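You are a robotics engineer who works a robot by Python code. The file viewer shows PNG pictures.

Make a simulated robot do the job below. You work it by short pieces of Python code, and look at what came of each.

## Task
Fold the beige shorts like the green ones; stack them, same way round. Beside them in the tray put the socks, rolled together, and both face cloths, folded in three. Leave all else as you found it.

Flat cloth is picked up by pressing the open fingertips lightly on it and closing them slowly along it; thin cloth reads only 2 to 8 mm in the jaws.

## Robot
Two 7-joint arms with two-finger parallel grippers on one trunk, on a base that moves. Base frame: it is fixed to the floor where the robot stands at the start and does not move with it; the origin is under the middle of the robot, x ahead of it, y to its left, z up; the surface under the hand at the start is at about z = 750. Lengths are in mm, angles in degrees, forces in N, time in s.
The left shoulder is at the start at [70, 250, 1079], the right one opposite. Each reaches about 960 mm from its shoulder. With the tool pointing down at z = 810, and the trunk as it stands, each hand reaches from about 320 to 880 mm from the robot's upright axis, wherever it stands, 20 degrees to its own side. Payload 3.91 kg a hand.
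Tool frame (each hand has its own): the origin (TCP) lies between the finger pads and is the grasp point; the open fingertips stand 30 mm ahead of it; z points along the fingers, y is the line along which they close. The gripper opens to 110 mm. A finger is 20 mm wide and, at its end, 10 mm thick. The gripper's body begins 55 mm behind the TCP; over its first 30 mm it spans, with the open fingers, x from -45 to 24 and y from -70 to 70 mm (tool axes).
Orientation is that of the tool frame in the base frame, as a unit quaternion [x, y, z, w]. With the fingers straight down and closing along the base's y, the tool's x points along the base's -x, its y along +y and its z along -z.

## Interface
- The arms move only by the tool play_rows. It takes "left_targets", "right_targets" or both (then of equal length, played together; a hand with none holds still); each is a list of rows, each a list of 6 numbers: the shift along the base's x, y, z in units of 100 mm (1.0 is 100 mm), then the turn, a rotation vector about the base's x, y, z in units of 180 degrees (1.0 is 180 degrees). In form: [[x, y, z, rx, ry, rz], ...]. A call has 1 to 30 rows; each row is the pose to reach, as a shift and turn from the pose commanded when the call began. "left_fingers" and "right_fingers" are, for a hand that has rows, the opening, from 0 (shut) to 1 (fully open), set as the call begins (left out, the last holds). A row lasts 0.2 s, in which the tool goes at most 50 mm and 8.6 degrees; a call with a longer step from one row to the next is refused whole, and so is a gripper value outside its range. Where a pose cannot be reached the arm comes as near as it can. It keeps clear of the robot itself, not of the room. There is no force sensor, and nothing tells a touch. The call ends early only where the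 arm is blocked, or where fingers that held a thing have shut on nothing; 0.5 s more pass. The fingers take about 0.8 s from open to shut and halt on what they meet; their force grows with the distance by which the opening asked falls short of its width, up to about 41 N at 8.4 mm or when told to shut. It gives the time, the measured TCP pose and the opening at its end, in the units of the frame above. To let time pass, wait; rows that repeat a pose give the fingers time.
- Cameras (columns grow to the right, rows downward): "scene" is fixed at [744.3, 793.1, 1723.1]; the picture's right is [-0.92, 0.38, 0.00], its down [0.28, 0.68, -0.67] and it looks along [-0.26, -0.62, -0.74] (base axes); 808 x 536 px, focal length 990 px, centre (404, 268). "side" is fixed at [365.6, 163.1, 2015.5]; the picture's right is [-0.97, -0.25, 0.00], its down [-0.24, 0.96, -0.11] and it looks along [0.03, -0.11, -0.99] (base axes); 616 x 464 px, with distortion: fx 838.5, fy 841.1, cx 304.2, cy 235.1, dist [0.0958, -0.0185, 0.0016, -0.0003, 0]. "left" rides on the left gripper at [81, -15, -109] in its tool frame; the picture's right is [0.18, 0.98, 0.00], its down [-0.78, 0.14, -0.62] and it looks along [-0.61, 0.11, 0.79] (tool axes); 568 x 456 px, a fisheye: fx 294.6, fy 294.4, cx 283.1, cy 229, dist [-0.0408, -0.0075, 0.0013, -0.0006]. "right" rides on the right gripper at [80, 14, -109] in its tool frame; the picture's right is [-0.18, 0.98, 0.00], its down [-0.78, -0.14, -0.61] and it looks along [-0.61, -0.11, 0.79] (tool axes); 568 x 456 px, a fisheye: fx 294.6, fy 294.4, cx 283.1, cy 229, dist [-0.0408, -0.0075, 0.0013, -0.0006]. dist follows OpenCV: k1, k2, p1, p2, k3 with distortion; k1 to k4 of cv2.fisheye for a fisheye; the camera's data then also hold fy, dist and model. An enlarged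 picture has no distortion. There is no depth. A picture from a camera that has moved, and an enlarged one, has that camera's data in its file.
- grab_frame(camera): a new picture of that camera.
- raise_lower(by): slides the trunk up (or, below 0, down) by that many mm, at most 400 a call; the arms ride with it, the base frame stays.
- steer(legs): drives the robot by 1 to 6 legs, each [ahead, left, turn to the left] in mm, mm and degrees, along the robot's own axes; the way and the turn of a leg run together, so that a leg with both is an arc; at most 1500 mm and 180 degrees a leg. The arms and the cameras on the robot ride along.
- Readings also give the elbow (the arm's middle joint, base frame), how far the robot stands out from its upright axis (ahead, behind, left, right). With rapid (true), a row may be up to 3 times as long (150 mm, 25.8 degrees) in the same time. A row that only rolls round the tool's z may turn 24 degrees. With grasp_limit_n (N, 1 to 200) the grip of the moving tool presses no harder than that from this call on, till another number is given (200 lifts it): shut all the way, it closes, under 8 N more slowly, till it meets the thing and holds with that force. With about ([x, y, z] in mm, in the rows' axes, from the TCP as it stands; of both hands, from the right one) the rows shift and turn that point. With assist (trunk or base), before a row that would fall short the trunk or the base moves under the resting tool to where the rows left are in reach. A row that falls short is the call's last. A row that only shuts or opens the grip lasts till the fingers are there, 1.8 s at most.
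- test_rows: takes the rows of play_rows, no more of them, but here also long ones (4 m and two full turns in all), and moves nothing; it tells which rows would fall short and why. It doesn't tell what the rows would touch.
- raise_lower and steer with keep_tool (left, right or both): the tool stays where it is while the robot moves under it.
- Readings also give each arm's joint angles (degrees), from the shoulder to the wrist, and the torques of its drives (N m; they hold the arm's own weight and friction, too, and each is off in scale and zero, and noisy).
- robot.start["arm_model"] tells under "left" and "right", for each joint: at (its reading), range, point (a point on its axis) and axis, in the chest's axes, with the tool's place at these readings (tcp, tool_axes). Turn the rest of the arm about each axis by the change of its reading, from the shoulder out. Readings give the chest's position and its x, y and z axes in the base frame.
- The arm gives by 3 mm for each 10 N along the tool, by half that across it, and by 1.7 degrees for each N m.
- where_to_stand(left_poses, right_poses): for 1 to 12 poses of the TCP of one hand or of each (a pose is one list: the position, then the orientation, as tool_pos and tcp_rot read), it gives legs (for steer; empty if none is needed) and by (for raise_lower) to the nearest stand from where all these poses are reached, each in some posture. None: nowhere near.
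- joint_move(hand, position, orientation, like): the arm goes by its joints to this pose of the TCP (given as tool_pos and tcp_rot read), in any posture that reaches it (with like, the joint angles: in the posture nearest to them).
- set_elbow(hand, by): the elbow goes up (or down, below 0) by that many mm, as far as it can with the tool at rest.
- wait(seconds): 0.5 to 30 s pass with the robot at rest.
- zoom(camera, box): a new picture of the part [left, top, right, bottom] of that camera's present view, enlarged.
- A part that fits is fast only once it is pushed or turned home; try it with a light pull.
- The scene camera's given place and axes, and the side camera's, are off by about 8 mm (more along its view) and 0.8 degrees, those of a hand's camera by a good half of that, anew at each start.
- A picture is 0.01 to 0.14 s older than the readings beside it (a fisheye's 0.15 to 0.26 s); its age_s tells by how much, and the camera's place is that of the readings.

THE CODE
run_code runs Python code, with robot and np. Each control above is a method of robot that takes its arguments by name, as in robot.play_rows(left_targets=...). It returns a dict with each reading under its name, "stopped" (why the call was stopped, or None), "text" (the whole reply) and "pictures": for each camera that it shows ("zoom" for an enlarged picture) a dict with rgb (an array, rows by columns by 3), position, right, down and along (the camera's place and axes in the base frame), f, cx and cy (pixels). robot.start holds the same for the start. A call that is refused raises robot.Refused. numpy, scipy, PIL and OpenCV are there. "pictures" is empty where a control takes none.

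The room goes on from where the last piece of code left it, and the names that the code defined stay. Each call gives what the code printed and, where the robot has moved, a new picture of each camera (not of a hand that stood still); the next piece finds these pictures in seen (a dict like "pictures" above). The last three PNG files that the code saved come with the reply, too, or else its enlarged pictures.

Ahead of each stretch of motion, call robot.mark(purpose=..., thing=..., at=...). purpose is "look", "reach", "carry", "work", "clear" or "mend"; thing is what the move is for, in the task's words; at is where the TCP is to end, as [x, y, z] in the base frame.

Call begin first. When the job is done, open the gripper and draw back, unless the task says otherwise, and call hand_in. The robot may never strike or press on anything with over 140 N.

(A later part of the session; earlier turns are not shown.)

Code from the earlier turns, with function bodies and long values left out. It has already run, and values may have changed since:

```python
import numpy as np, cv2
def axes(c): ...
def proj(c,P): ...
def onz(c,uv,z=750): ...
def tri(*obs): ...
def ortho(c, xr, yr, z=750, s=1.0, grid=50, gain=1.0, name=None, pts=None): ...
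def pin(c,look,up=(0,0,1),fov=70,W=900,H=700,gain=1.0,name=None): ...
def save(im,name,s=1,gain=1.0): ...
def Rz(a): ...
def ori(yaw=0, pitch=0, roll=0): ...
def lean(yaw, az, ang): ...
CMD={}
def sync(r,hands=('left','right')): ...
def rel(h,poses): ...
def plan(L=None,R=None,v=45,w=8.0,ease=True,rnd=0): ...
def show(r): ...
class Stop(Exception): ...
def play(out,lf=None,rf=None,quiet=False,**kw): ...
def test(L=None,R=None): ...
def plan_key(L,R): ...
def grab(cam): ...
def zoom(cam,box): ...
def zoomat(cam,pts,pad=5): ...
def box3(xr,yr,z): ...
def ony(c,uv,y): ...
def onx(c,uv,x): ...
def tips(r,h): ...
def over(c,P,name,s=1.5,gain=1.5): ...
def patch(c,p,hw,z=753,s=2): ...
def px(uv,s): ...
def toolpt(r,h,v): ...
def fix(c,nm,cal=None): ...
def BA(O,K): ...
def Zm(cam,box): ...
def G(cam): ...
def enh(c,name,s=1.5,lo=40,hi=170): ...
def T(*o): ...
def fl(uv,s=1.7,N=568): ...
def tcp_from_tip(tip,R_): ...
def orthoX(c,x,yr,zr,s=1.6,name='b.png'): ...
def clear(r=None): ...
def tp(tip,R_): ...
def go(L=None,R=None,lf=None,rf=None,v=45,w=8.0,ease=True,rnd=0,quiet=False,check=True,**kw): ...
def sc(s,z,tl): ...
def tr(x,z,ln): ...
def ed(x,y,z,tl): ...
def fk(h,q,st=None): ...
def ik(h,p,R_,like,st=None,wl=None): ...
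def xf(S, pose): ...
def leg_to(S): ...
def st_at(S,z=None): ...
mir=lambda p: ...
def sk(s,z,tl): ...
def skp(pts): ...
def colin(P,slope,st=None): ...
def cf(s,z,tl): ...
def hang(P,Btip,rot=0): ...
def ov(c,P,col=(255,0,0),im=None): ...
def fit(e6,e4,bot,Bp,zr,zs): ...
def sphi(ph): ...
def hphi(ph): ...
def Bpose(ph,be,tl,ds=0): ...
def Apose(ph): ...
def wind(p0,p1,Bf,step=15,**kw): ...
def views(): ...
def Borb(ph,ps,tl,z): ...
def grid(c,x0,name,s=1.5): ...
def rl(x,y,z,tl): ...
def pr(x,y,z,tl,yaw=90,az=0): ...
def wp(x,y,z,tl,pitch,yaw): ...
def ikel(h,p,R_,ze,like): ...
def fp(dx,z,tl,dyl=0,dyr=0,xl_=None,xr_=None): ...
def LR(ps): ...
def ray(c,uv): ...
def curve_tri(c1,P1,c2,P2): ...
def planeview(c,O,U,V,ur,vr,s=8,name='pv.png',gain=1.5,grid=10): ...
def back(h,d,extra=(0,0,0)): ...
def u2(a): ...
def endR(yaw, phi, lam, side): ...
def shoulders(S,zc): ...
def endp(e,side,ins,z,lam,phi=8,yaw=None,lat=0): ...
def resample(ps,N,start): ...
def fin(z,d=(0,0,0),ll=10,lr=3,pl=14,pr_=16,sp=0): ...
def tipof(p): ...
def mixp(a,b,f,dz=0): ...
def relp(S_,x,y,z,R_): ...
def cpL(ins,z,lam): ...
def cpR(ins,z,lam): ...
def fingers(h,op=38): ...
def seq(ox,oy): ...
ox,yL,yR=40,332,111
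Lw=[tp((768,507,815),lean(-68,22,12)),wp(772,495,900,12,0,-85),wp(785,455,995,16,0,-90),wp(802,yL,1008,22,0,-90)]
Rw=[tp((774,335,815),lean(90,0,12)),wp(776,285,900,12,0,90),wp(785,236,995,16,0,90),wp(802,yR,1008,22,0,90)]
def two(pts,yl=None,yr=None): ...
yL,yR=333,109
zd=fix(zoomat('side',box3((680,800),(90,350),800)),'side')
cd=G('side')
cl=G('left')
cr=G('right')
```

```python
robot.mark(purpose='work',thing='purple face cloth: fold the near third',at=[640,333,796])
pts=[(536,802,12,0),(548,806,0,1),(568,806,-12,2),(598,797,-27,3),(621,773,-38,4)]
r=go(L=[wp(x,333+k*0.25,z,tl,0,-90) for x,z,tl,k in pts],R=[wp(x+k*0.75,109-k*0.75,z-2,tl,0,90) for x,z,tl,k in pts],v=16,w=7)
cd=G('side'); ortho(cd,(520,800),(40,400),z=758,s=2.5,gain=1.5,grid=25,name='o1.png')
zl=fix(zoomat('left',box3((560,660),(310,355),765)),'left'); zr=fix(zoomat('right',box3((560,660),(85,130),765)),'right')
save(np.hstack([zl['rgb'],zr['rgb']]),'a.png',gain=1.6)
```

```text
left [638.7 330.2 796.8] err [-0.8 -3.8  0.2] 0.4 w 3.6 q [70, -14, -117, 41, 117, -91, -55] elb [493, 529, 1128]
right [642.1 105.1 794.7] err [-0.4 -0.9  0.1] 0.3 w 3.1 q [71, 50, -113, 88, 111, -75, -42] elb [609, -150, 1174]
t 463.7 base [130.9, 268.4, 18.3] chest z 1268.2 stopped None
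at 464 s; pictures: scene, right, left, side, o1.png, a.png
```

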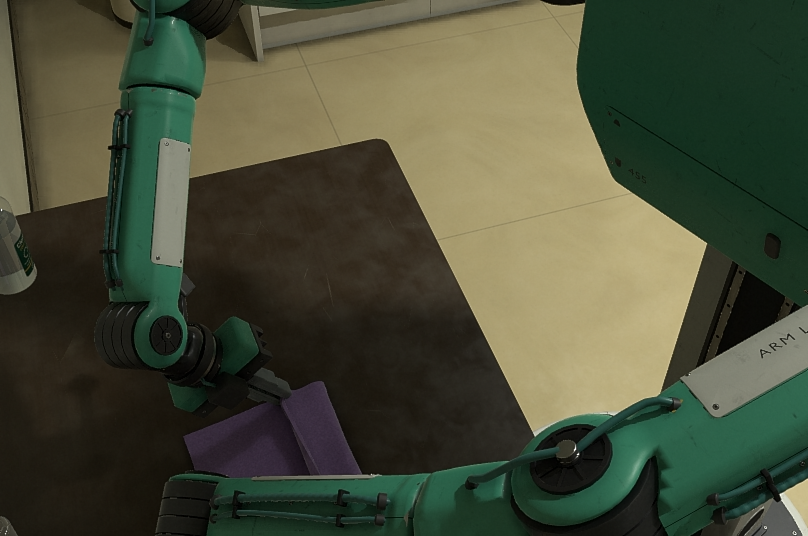

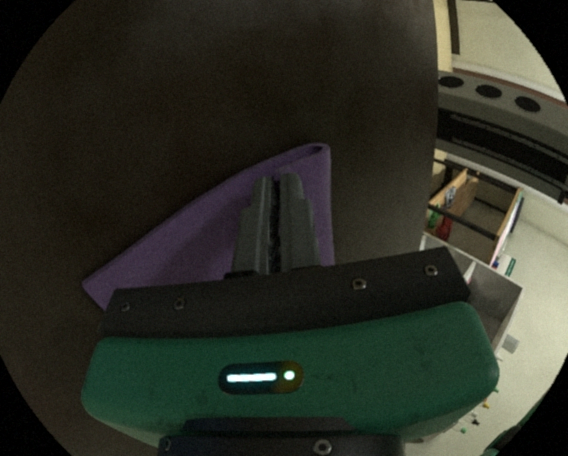

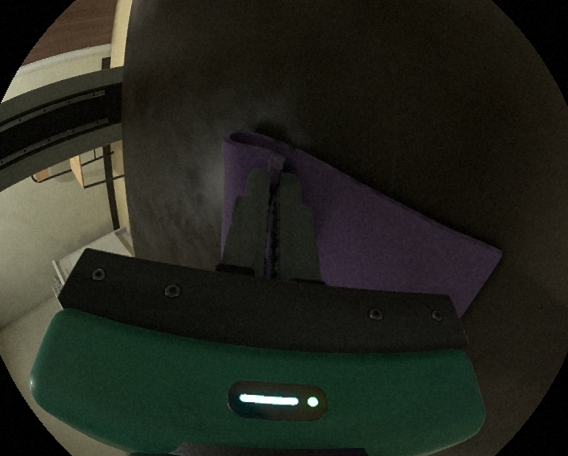

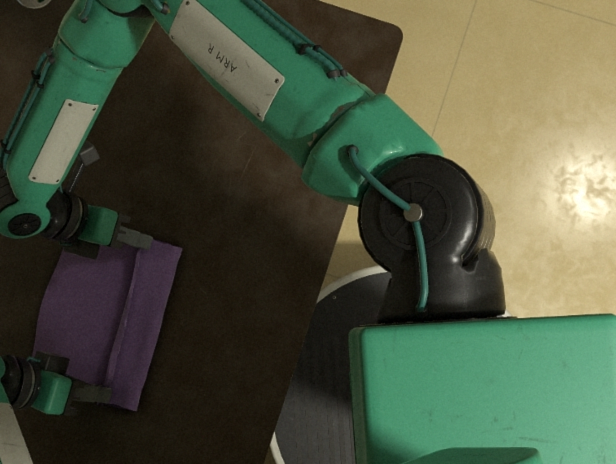

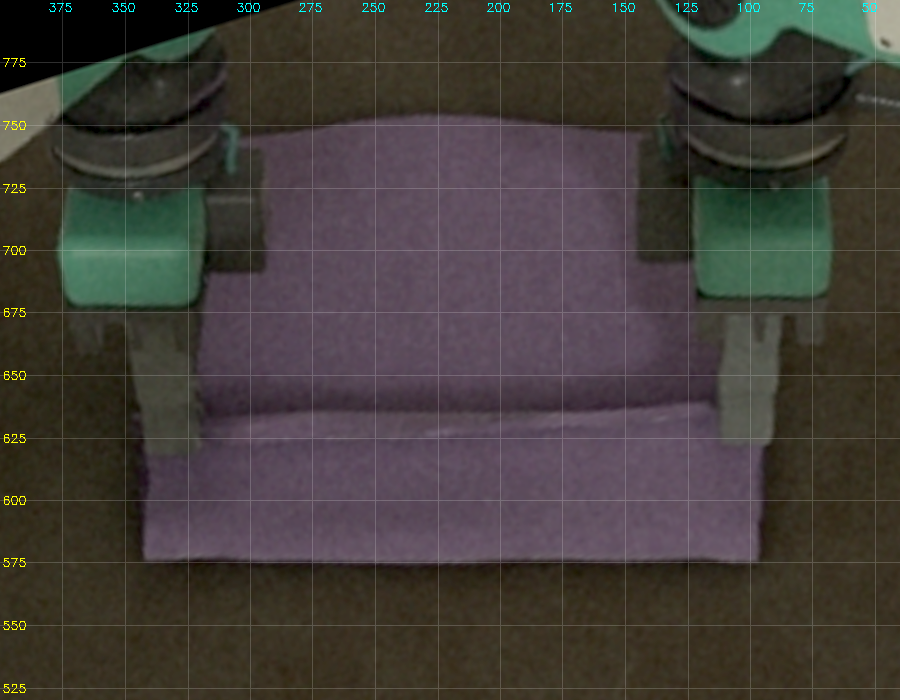

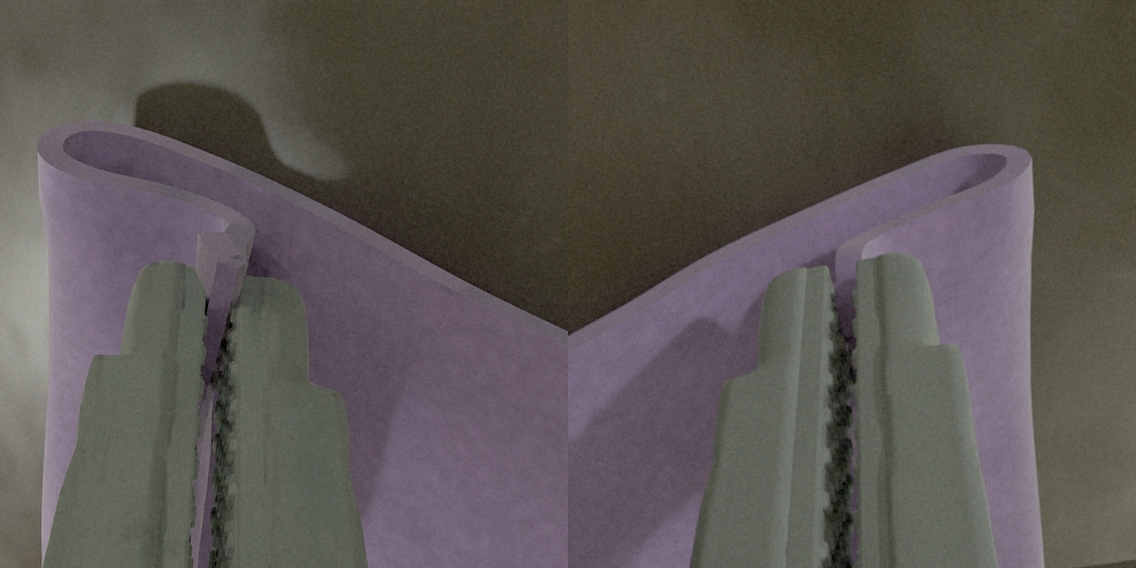

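```python
robot.mark(purpose='clear',thing='purple face cloth, first fold',at=[690,335,820])
def pair(x,z,tl,dxr=3,yl=335,yr=106): return wp(x,yl,z,tl,0,-90),wp(x+dxr,yr,z-2,tl,0,90)
ps=[pair(622,774,-38),pair(624,776,-38),pair(628,778,-38),pair(638,781,-37),pair(654,786,-34)]
r=play({'left':[p[0] for p in ps],'right':[p[1] for p in ps]},lf=0.345,rf=0.345,grasp_limit_n=200,quiet=True)
robot.mark(purpose='reach',thing='purple face cloth, far corners',at=[738,336,805])
r=go(**LR([pair(700,795,-18,4,336,112),pair(736,777,-4,5,337,118)]),v=28,w=8,rnd=1)
cd=G('side'); ortho(cd,(520,800),(40,400),z=758,s=2.5,gain=1.5,grid=25,name='o1.png')
zl=fix(zoomat('left',box3((700,770),(315,365),755)),'left'); zr=fix(zoomat('right',box3((705,775),(90,140),755)),'right')
ortho(zl,(700,775),(305,375),z=754,s=7,grid=10,name='o3.png',gain=1.5,pts=fingers('left'))
ortho(zr,(700,775),(80,150),z=752,s=7,grid=10,name='o2.png',gain=1.5,pts=fingers('right'))
```

```text
left [737.4 336.1 806.4] err [-0.7 -0.9 -0.5] 0.3 w 37.7 q [78, -11, -121, 52, 102, -63, -46] elb [508, 556, 1180]
right [743.6 116.7 804.5] err [ 0.5 -1.3 -0.4] 0.2 w 38.1 q [79, 51, -116, 94, 83, -58, -26] elb [614, -154, 1209]
t 467.2 base [130.9, 268.4, 18.3] chest z 1269.2 stopped None
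at 467 s; pictures: scene, right, left, side, o1.png, o3.png, o2.png
```

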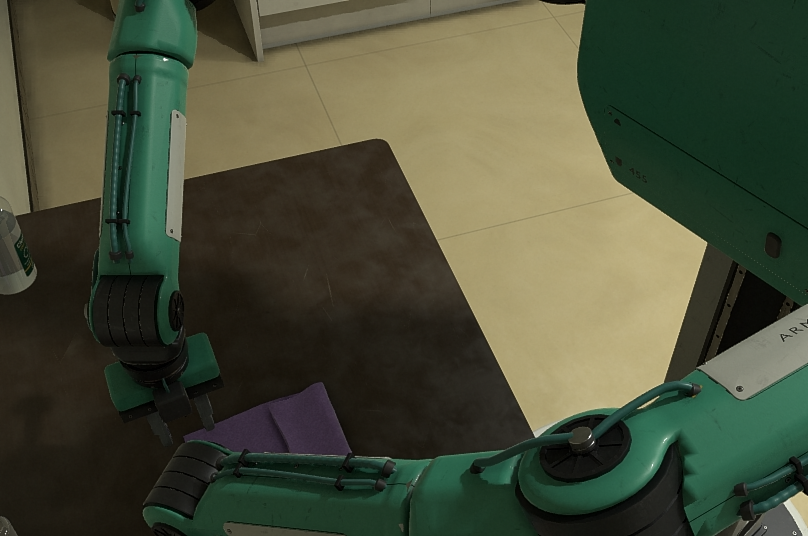

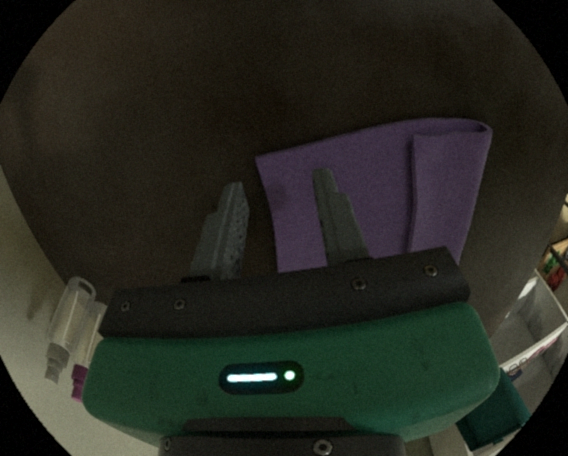

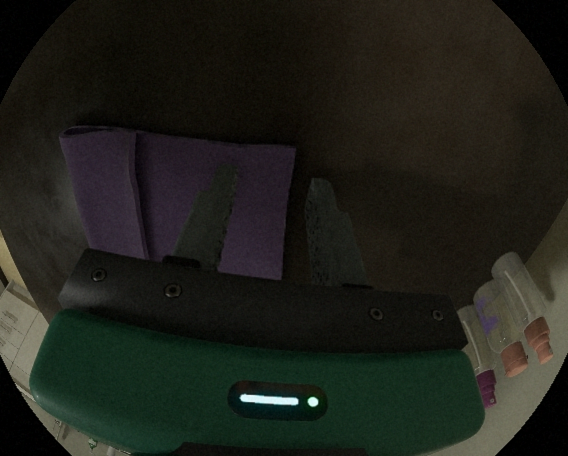

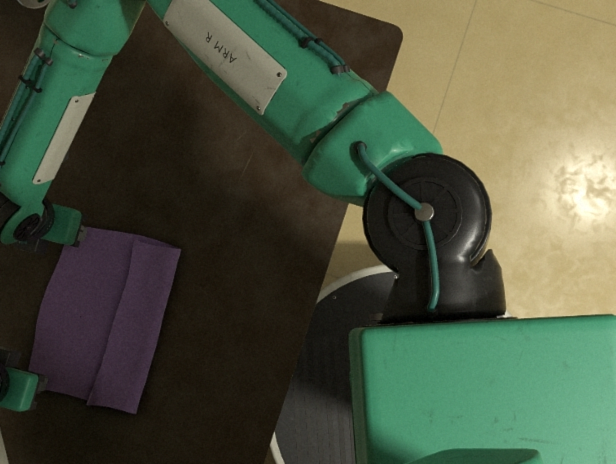

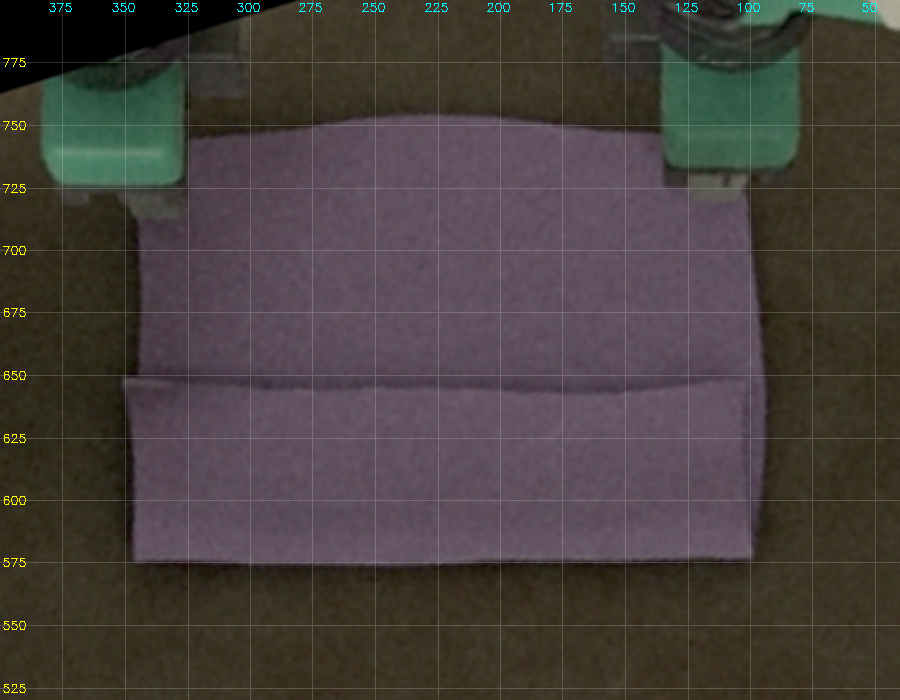

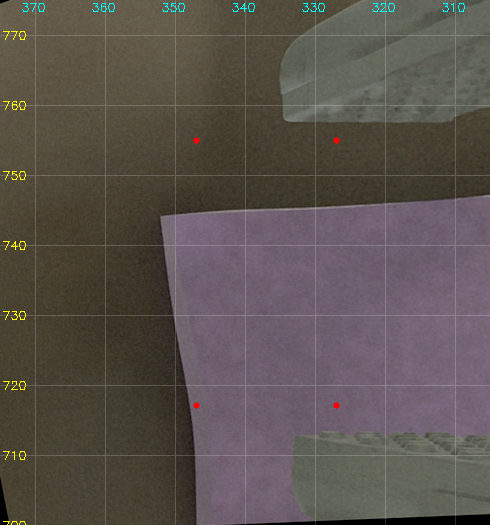

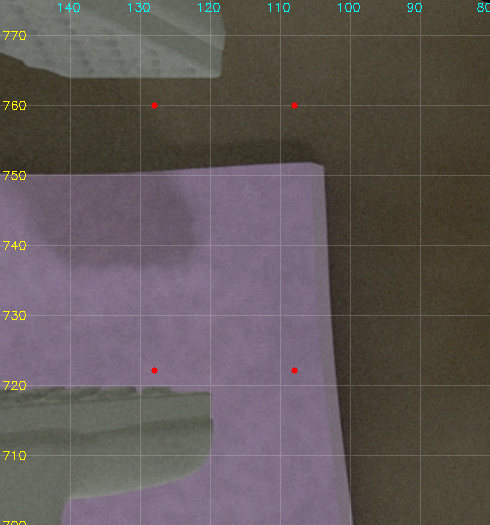

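```python
def fq(dx,z,tl,dzr=-2.5,dyl=0,dyr=0,dxr=0): return wp(738+dx,334+dyl,z,tl,0,-90),wp(744+dx+dxr,118+dyr,z+dzr,tl,0,90)
r=go(**LR([fq(0,762,-4),fq(0,751.5,-4)]),v=11)
zl=fix(zoomat('left',box3((700,770),(315,365),755)),'left'); zr=fix(zoomat('right',box3((705,775),(90,140),755)),'right')
save(np.hstack([zl['rgb'],zr['rgb']]),'a.png',gain=1.5)
```

```text
left [739.2 333.1 783.6] err [-0.9 -0.9  2.2] 0.2 w 37.2 q [75, -12, -121, 47, 101, -63, -48] elb [503, 542, 1158]
right [745.5 116.7 779.4] err [-0.6 -1.3  0.5] 0.2 w 38.1 q [76, 49, -116, 91, 82, -56, -27] elb [616, -145, 1194]
t 468.5 base [130.8, 268.4, 18.3] chest z 1269.3 stopped None
at 469 s; pictures: scene, right, left, side, a.png
```

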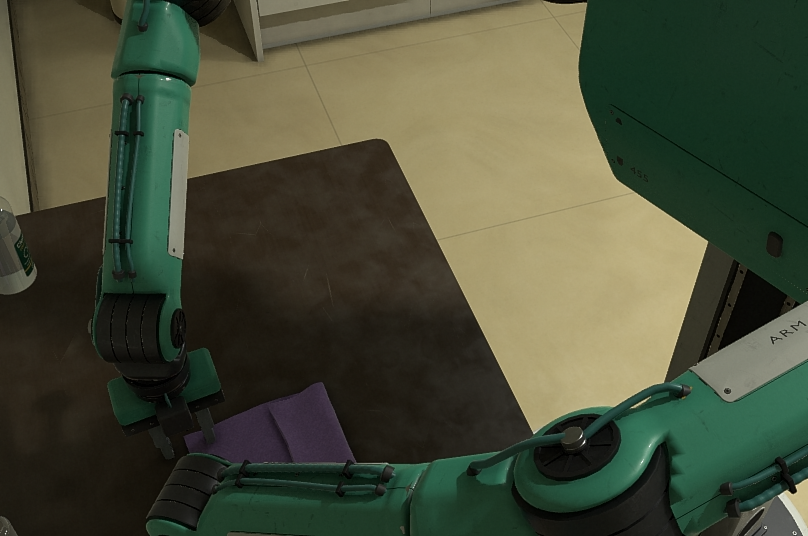

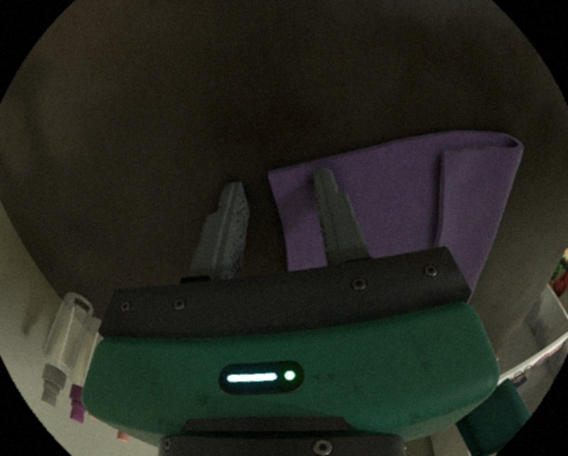

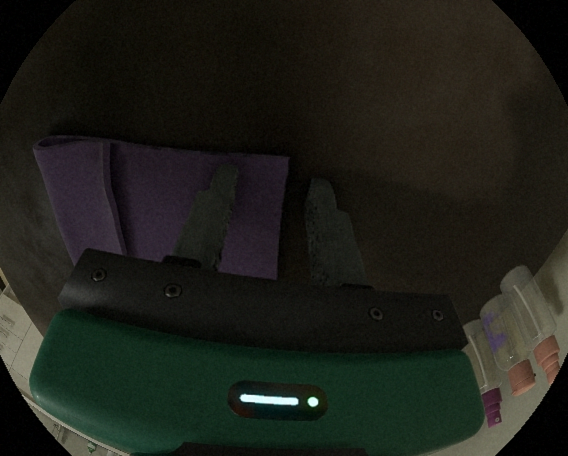

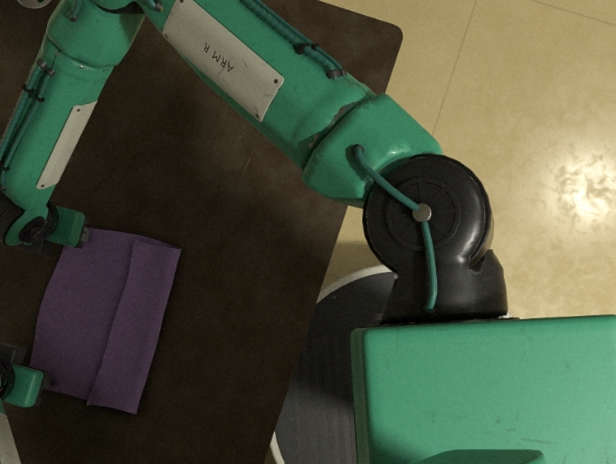

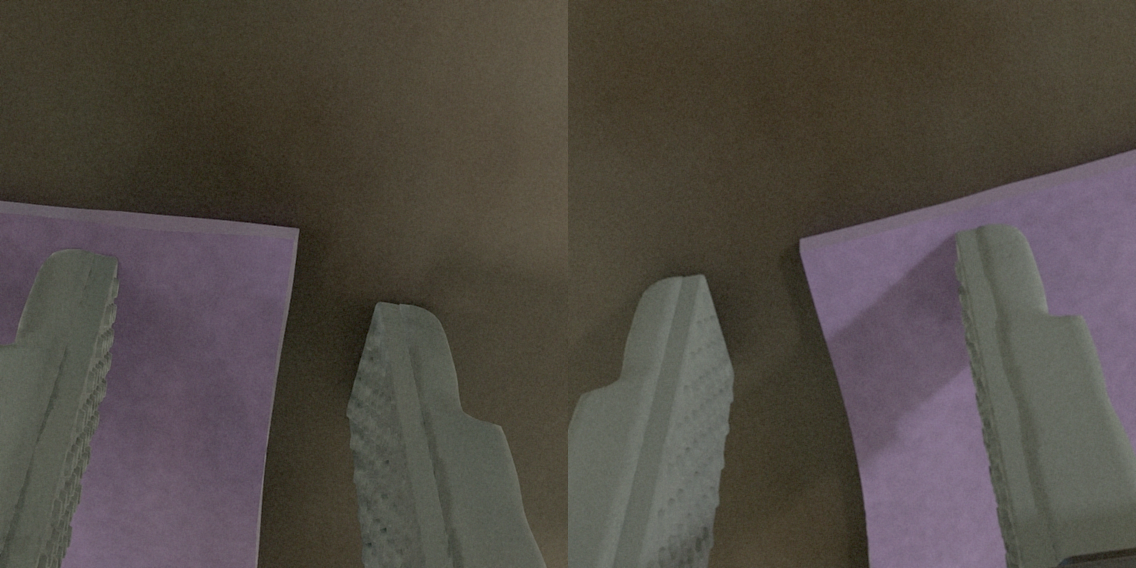

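```python
robot.mark(purpose='work',thing='purple face cloth: fold the far third',at=[585,334,810])
fr=[0.1,0.35,0.6,0.85,1.0,1.0]
ps=[fq(-17*f,752.4+0.6*f,-4-8*f,dzr=-4.4) for f in fr]
r=play({'left':[p[0] for p in ps],'right':[p[1] for p in ps]},lf=0,rf=0,grasp_limit_n=35)
zl=fix(zoomat('left',box3((700,745),(320,360),760)),'left'); zr=fix(zoomat('right',box3((705,750),(95,135),757)),'right')
save(np.hstack([zl['rgb'],zr['rgb']]),'a.png',gain=1.5)
```

```text
left [727.1 332.7 783.2] err [-0.1 -1.3  0.9] 0.1 w 3.6 q [73, -14, -118, 41, 105, -71, -53] elb [500, 528, 1145]
right [733.  117.2 779.5] err [-0.2 -0.8  1.6] 0.2 w 3.6 q [76, 48, -116, 88, 92, -59, -34] elb [620, -137, 1192]
t 470.2 base [130.8, 268.4, 18.3] chest z 1268.4 stopped None
at 470 s; pictures: scene, right, left, side, a.png
```

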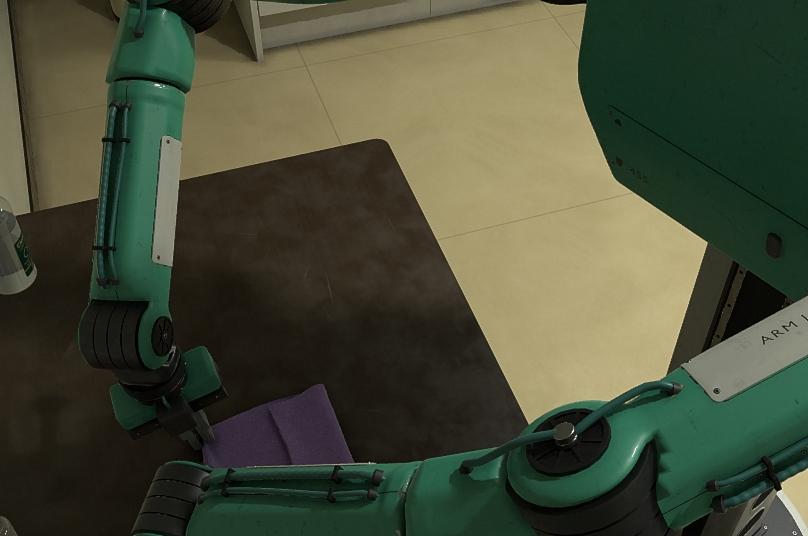

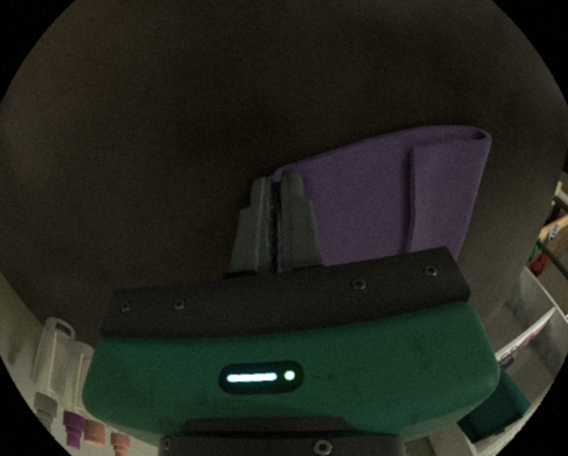

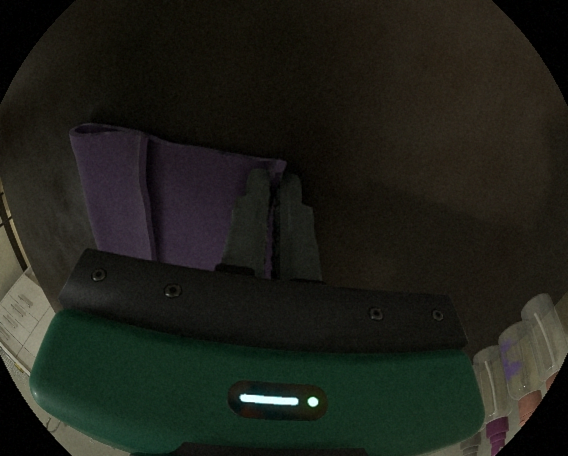

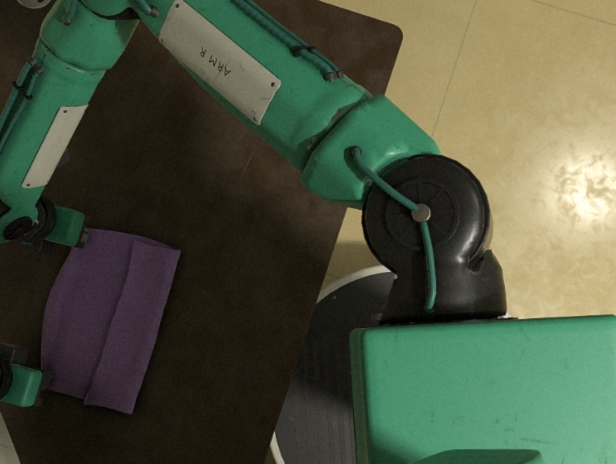

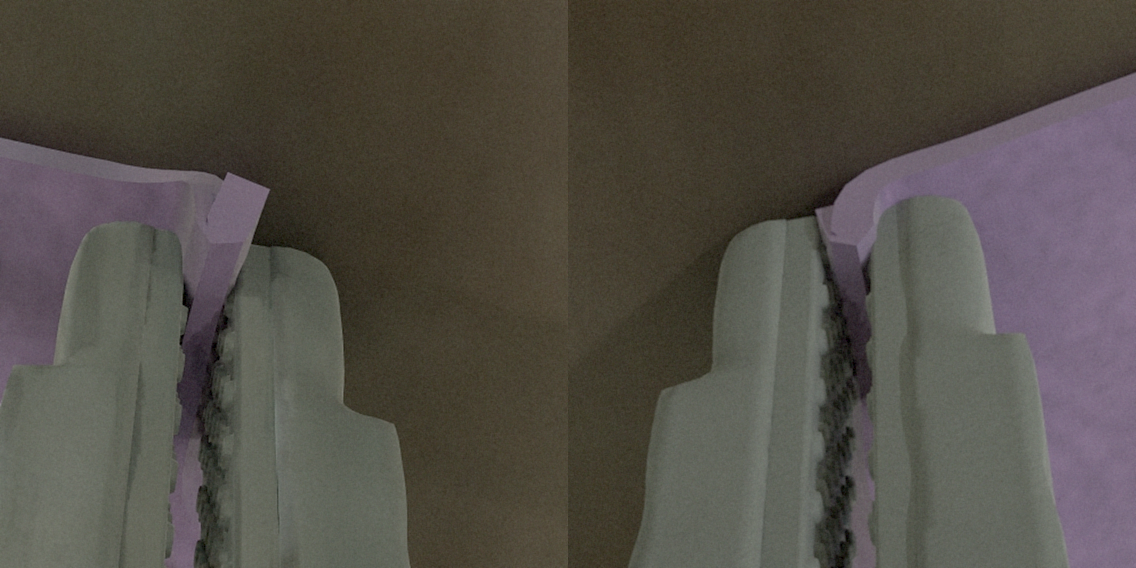

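```python
arc2=[fq(-22,775,-12,-3),fq(-40,799,-8,-3,0,0,-2),fq(-72,813,5,-2,-1,-1,-5),fq(-108,806,22,-2,-1,-2,-8),fq(-133,786,40,-2,-1,-3,-10)]
r=go(**LR(arc2),v=18,w=7,rnd=1)
cd=G('side'); ortho(cd,(520,720),(40,400),z=762,s=2.5,gain=1.5,grid=25,name='o1.png')
zl=fix(zoomat('left',box3((570,670),(315,355),768)),'left'); zr=fix(zoomat('right',box3((570,670),(90,130),768)),'right')
save(np.hstack([zl['rgb'],zr['rgb']]),'a.png',gain=1.6)
```

```text
left [585.3 331.7 809.2] err [-0.4 -1.3  0.2] 0.3 w 3.5 q [76, 2, -129, 105, 20, -71, 27] elb [486, 641, 1160]
right [581.3 113.1 806.2] err [-0.4 -1.9 -0.8] 0.3 w 3.5 q [62, 54, -126, 129, -3, -82, 35] elb [574, -184, 1142]
t 474.0 base [130.9, 268.4, 18.3] chest z 1269.1 stopped None
at 474 s; pictures: scene, right, left, side, o1.png, a.png
```

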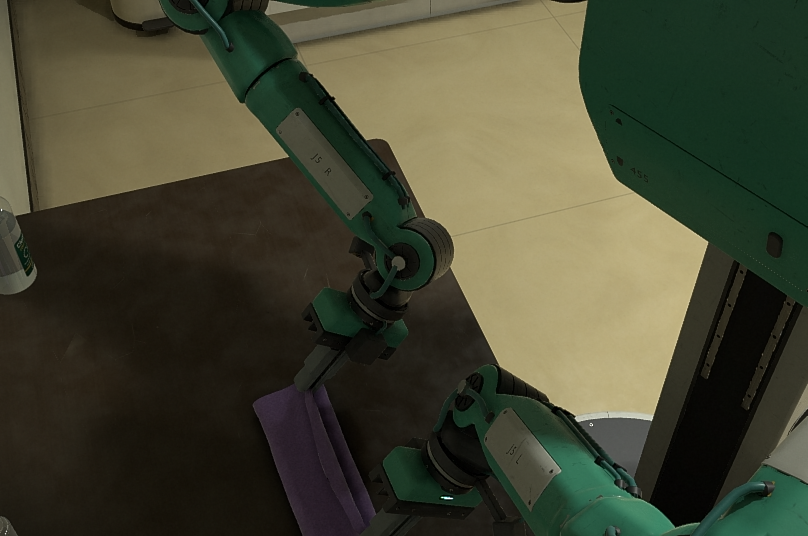

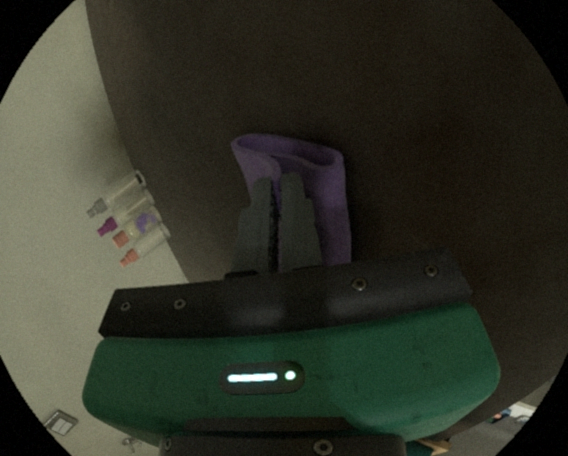

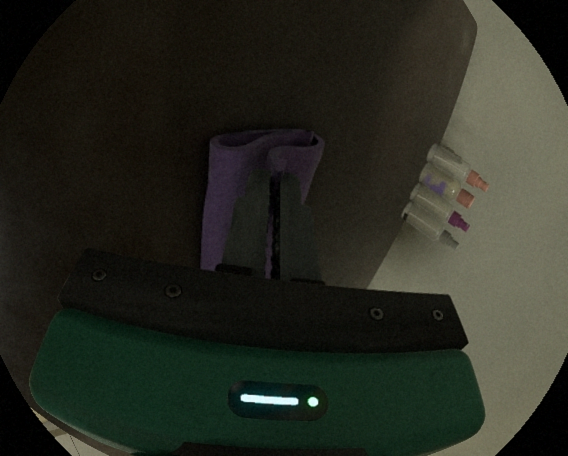

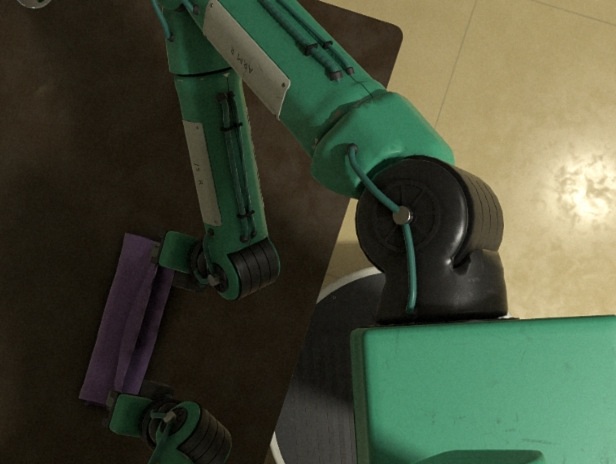

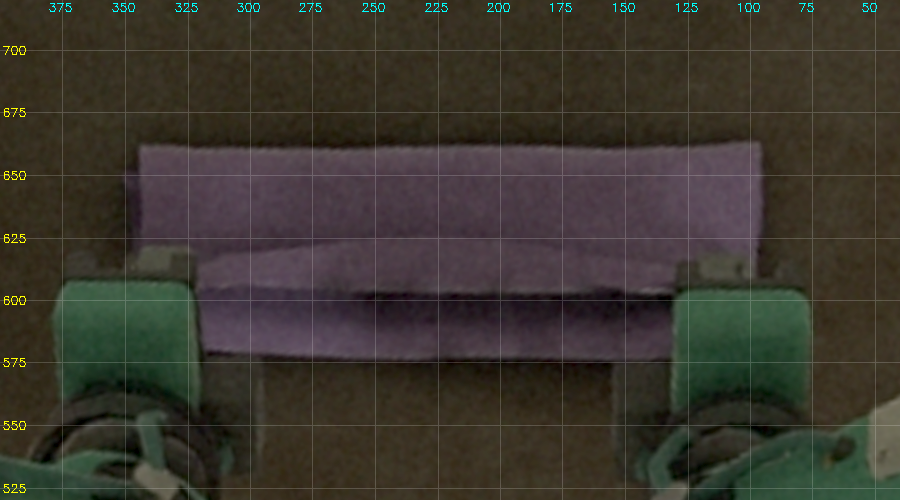

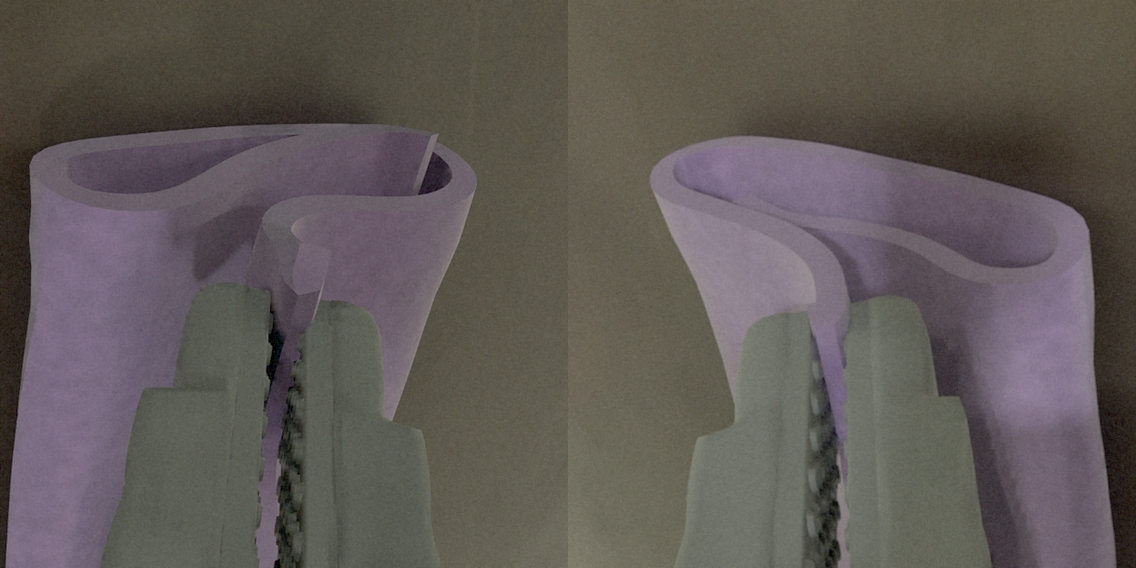

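```python
robot.mark(purpose='clear',thing='purple face cloth',at=[540,333,825])
ps=[fq(dx,z,tl,-2,-1,-3,-10) for dx,z,tl in [(-134,787,40),(-136,789,40),(-140,791,40),(-149,794,39),(-163,798,37),(-176,804,33)]]
r=play({'left':[p[0] for p in ps],'right':[p[1] for p in ps]},lf=0.38,rf=0.38,grasp_limit_n=200)
cd=fix(zoomat('side',box3((560,680),(80,370),762)),'side'); ortho(cd,(540,700),(60,380),z=765,s=3,gain=1.5,grid=25,name='o1.png')
zl=fix(zoomat('left',box3((570,670),(315,355),768)),'left'); zr=fix(zoomat('right',box3((570,670),(90,130),768)),'right')
save(np.hstack([zl['rgb'],zr['rgb']]),'a.png',gain=1.6)
```

```text
left [545.7 332.  829.2] err [ 0. -1.  0.] 0.3 w 41.4 q [78, 3, -127, 112, 28, -72, 25] elb [487, 651, 1174]
right [540.9 113.5 826.9] err [-0.8 -1.5 -0.3] 0.4 w 41.4 q [58, 57, -121, 136, 2, -84, 31] elb [559, -200, 1139]
t 475.8 base [130.9, 268.4, 18.3] chest z 1268.2 stopped None
at 476 s; pictures: scene, right, left, side, o1.png, a.png
```

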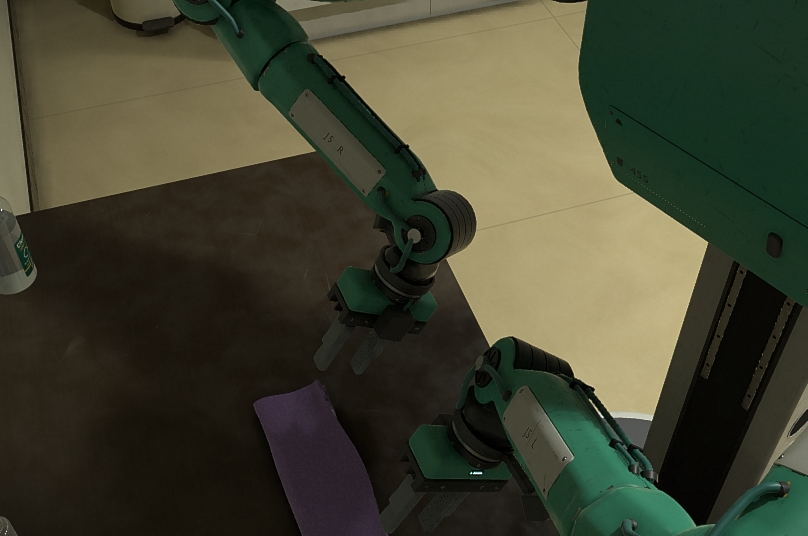

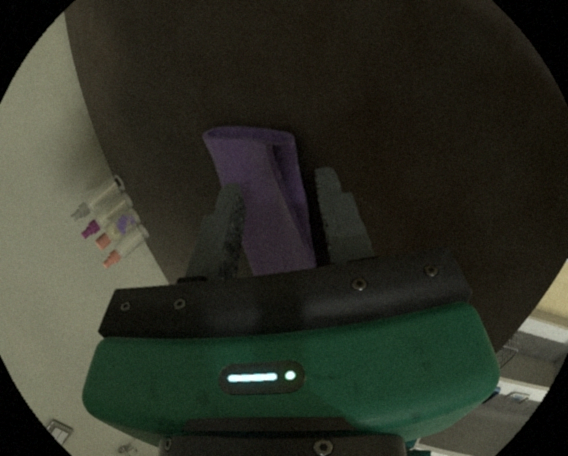

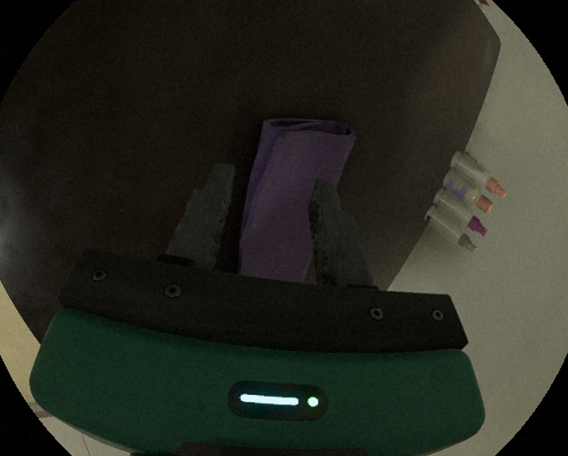

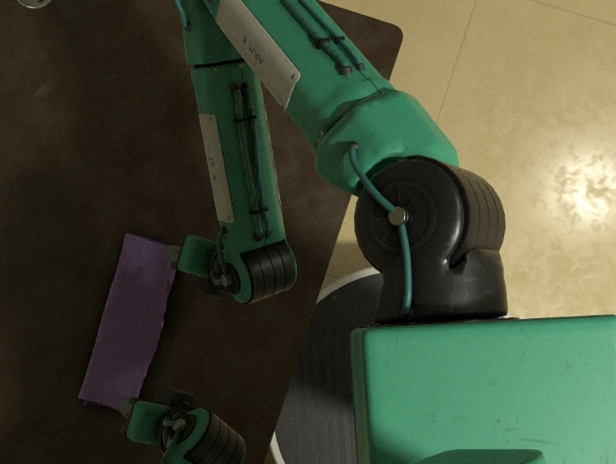

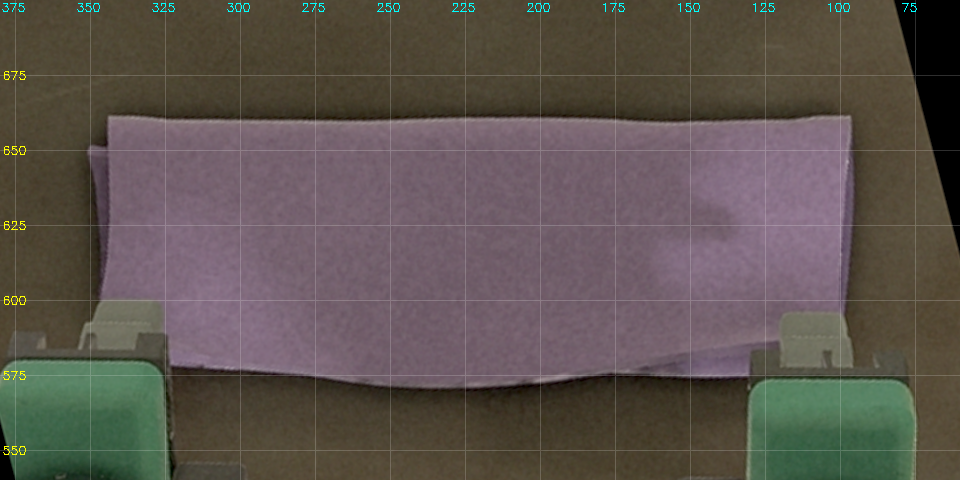

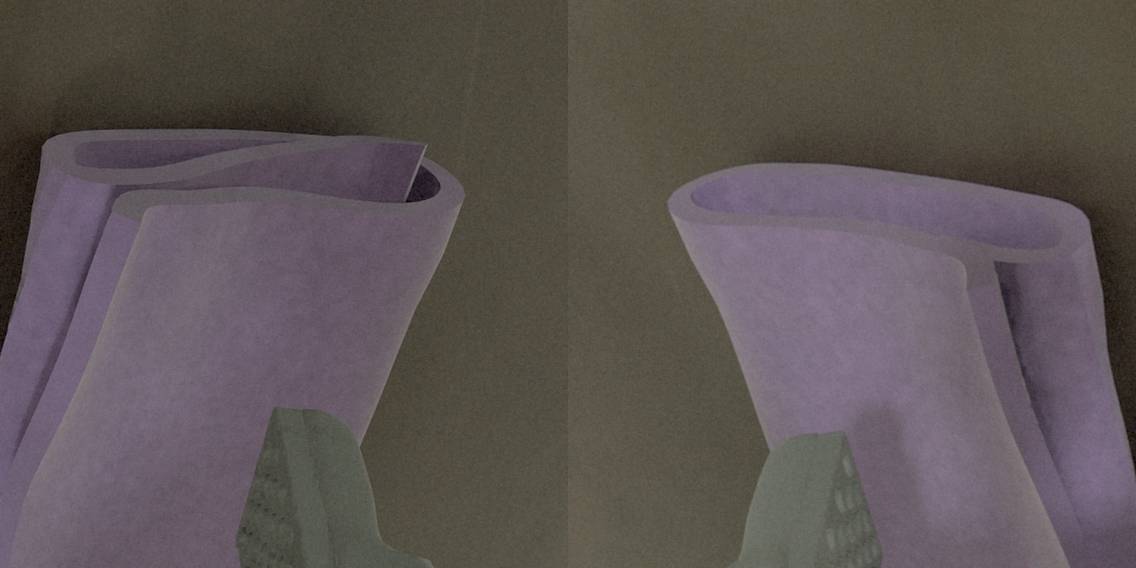

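```python
YW=0; eL=np.array([619,345,0]); eR=np.array([618,96,0])
robot.mark(purpose='reach',thing='purple face cloth',at=[615,343,787])
r=go(L=[tp((585,338,820),lean(-50,-20,18)),endp(eL,'left',6,800,9),endp(eL,'left',6,783,9)],R=[tp((582,108,818),lean(50,20,18)),endp(eR,'right',9,798,9),endp(eR,'right',9,781,9)],lf=0.38,rf=0.42,v=25,w=8,rnd=1)
clear()
zl=fix(zoomat('left',box3((570,670),(305,370),762)),'left'); zr=fix(zoomat('right',box3((570,670),(70,135),762)),'right')
ortho(zl,(565,675),(300,375),z=762,s=6,grid=10,name='o3.png',gain=1.6,pts=fingers('left',42))
ortho(zr,(565,675),(65,140),z=759,s=6,grid=10,name='o2.png',gain=1.6,pts=fingers('right',46))
```

```text
left [615.2 342.  812.6] err [ 0.4 -1.6  0.3] 0.1 w 41.4 q [62, 13, -98, 93, 57, -67, 69] elb [427, 697, 1081]
right [613.2  98.7 810.2] err [-0.6 -1.7 -0.1] 0.3 w 46.5 q [56, 68, -99, 122, 46, -55, 87] elb [519, -251, 1170]
t 479.0 base [130.9, 268.4, 18.3] chest z 1268.9 stopped None
[('left', 'lid', 106, 'shelf', 293), ('right', 'lid', 586, 'shelf', 932)]
at 479 s; pictures: scene, right, left, side, o3.png, o2.png
```

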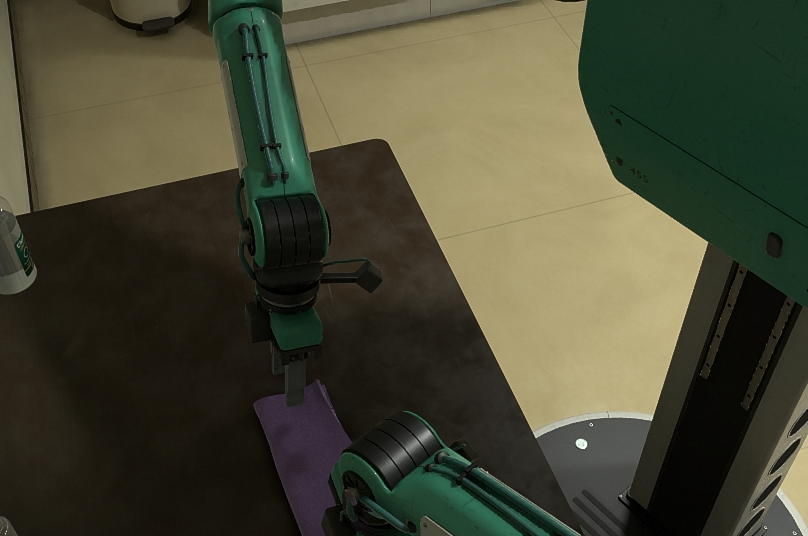

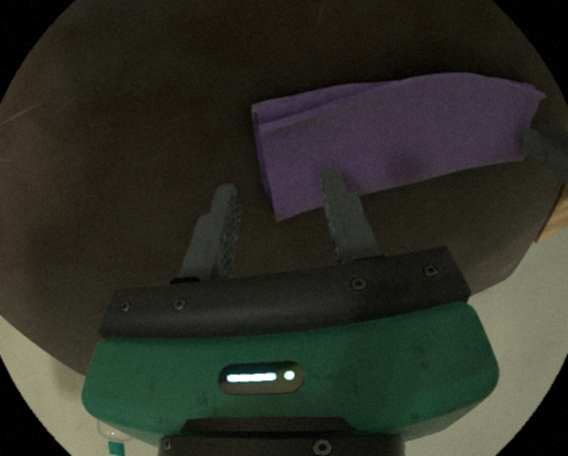

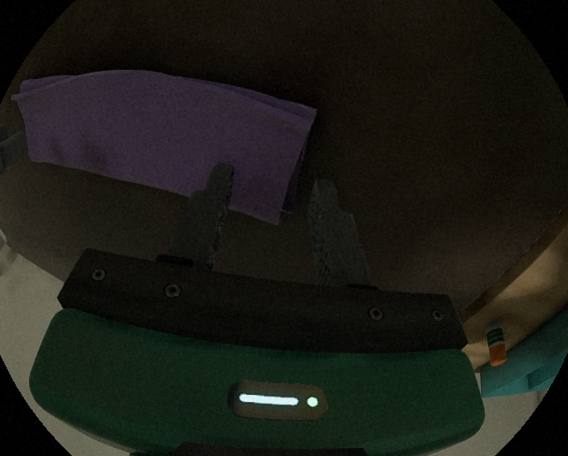

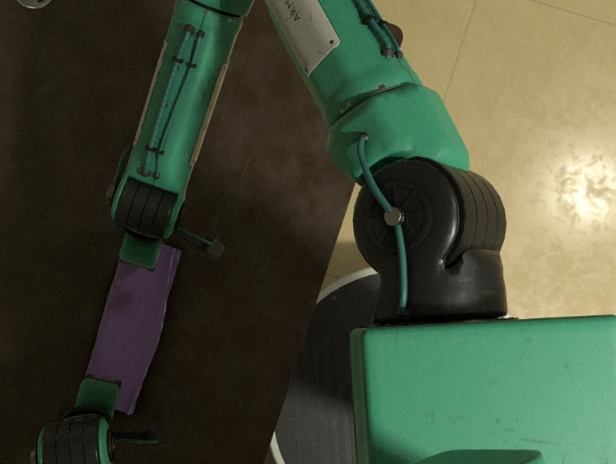

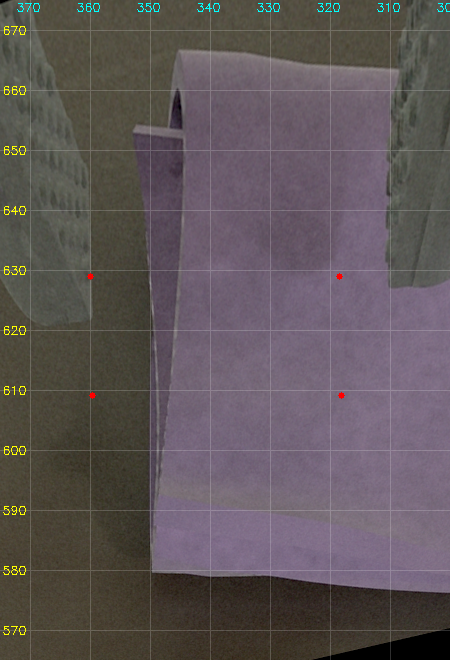

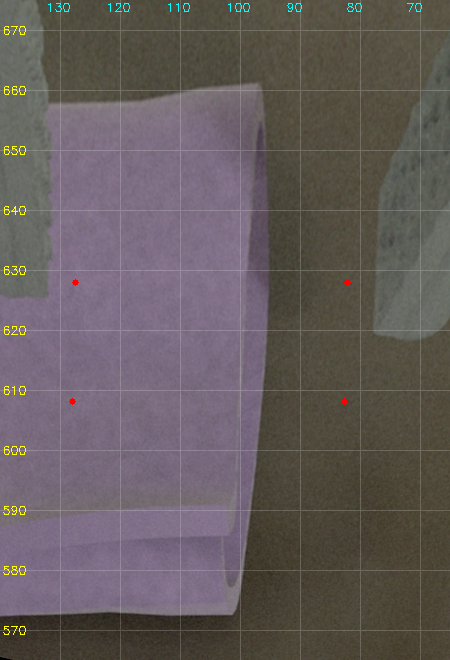

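```python
keep=dict(CMD)
r=robot.set_elbow(hand='left',by=120); sync(r); print(r['left_elbow'],r['left_joint angles']); 
eL=np.array([621,347.5,0]); eR=np.array([617.5,98.5,0])
r=go(L=[endp(eL,'left',6,770,9),endp(eL,'left',6,757,9)],R=[endp(eR,'right',9,768,9),endp(eR,'right',9,753.5,9)],v=12)
clear()
zl=fix(zoomat('left',box3((580,660),(305,370),762)),'left'); zr=fix(zoomat('right',box3((580,660),(70,135),762)),'right')
save(np.hstack([zl['rgb'],zr['rgb']]),'a.png',gain=1.6)
```

```text
[485.9, 668.0, 1201.0] [81.7, 5.5, -122.4, 93.1, 70.3, -47.3, 80.7]
left [616.5 345.2 786.9] err [-0.3 -0.9  0.6] 0.2 w 41.4 q [79, 5, -123, 90, 69, -46, 80] elb [483, 665, 1181]
right [613.6 103.2 783.1] err [0.3 0.3 0.3] 0.3 w 46.5 q [53, 65, -99, 118, 44, -52, 88] elb [523, -242, 1155]
t 481.5 base [130.9, 268.4, 18.3] chest z 1268.6 stopped None
[('left', 'lid', 196, 'shelf', 342), ('right', 'lid', 583, 'shelf', 932)]
at 481 s; pictures: scene, right, left, side, a.png
```

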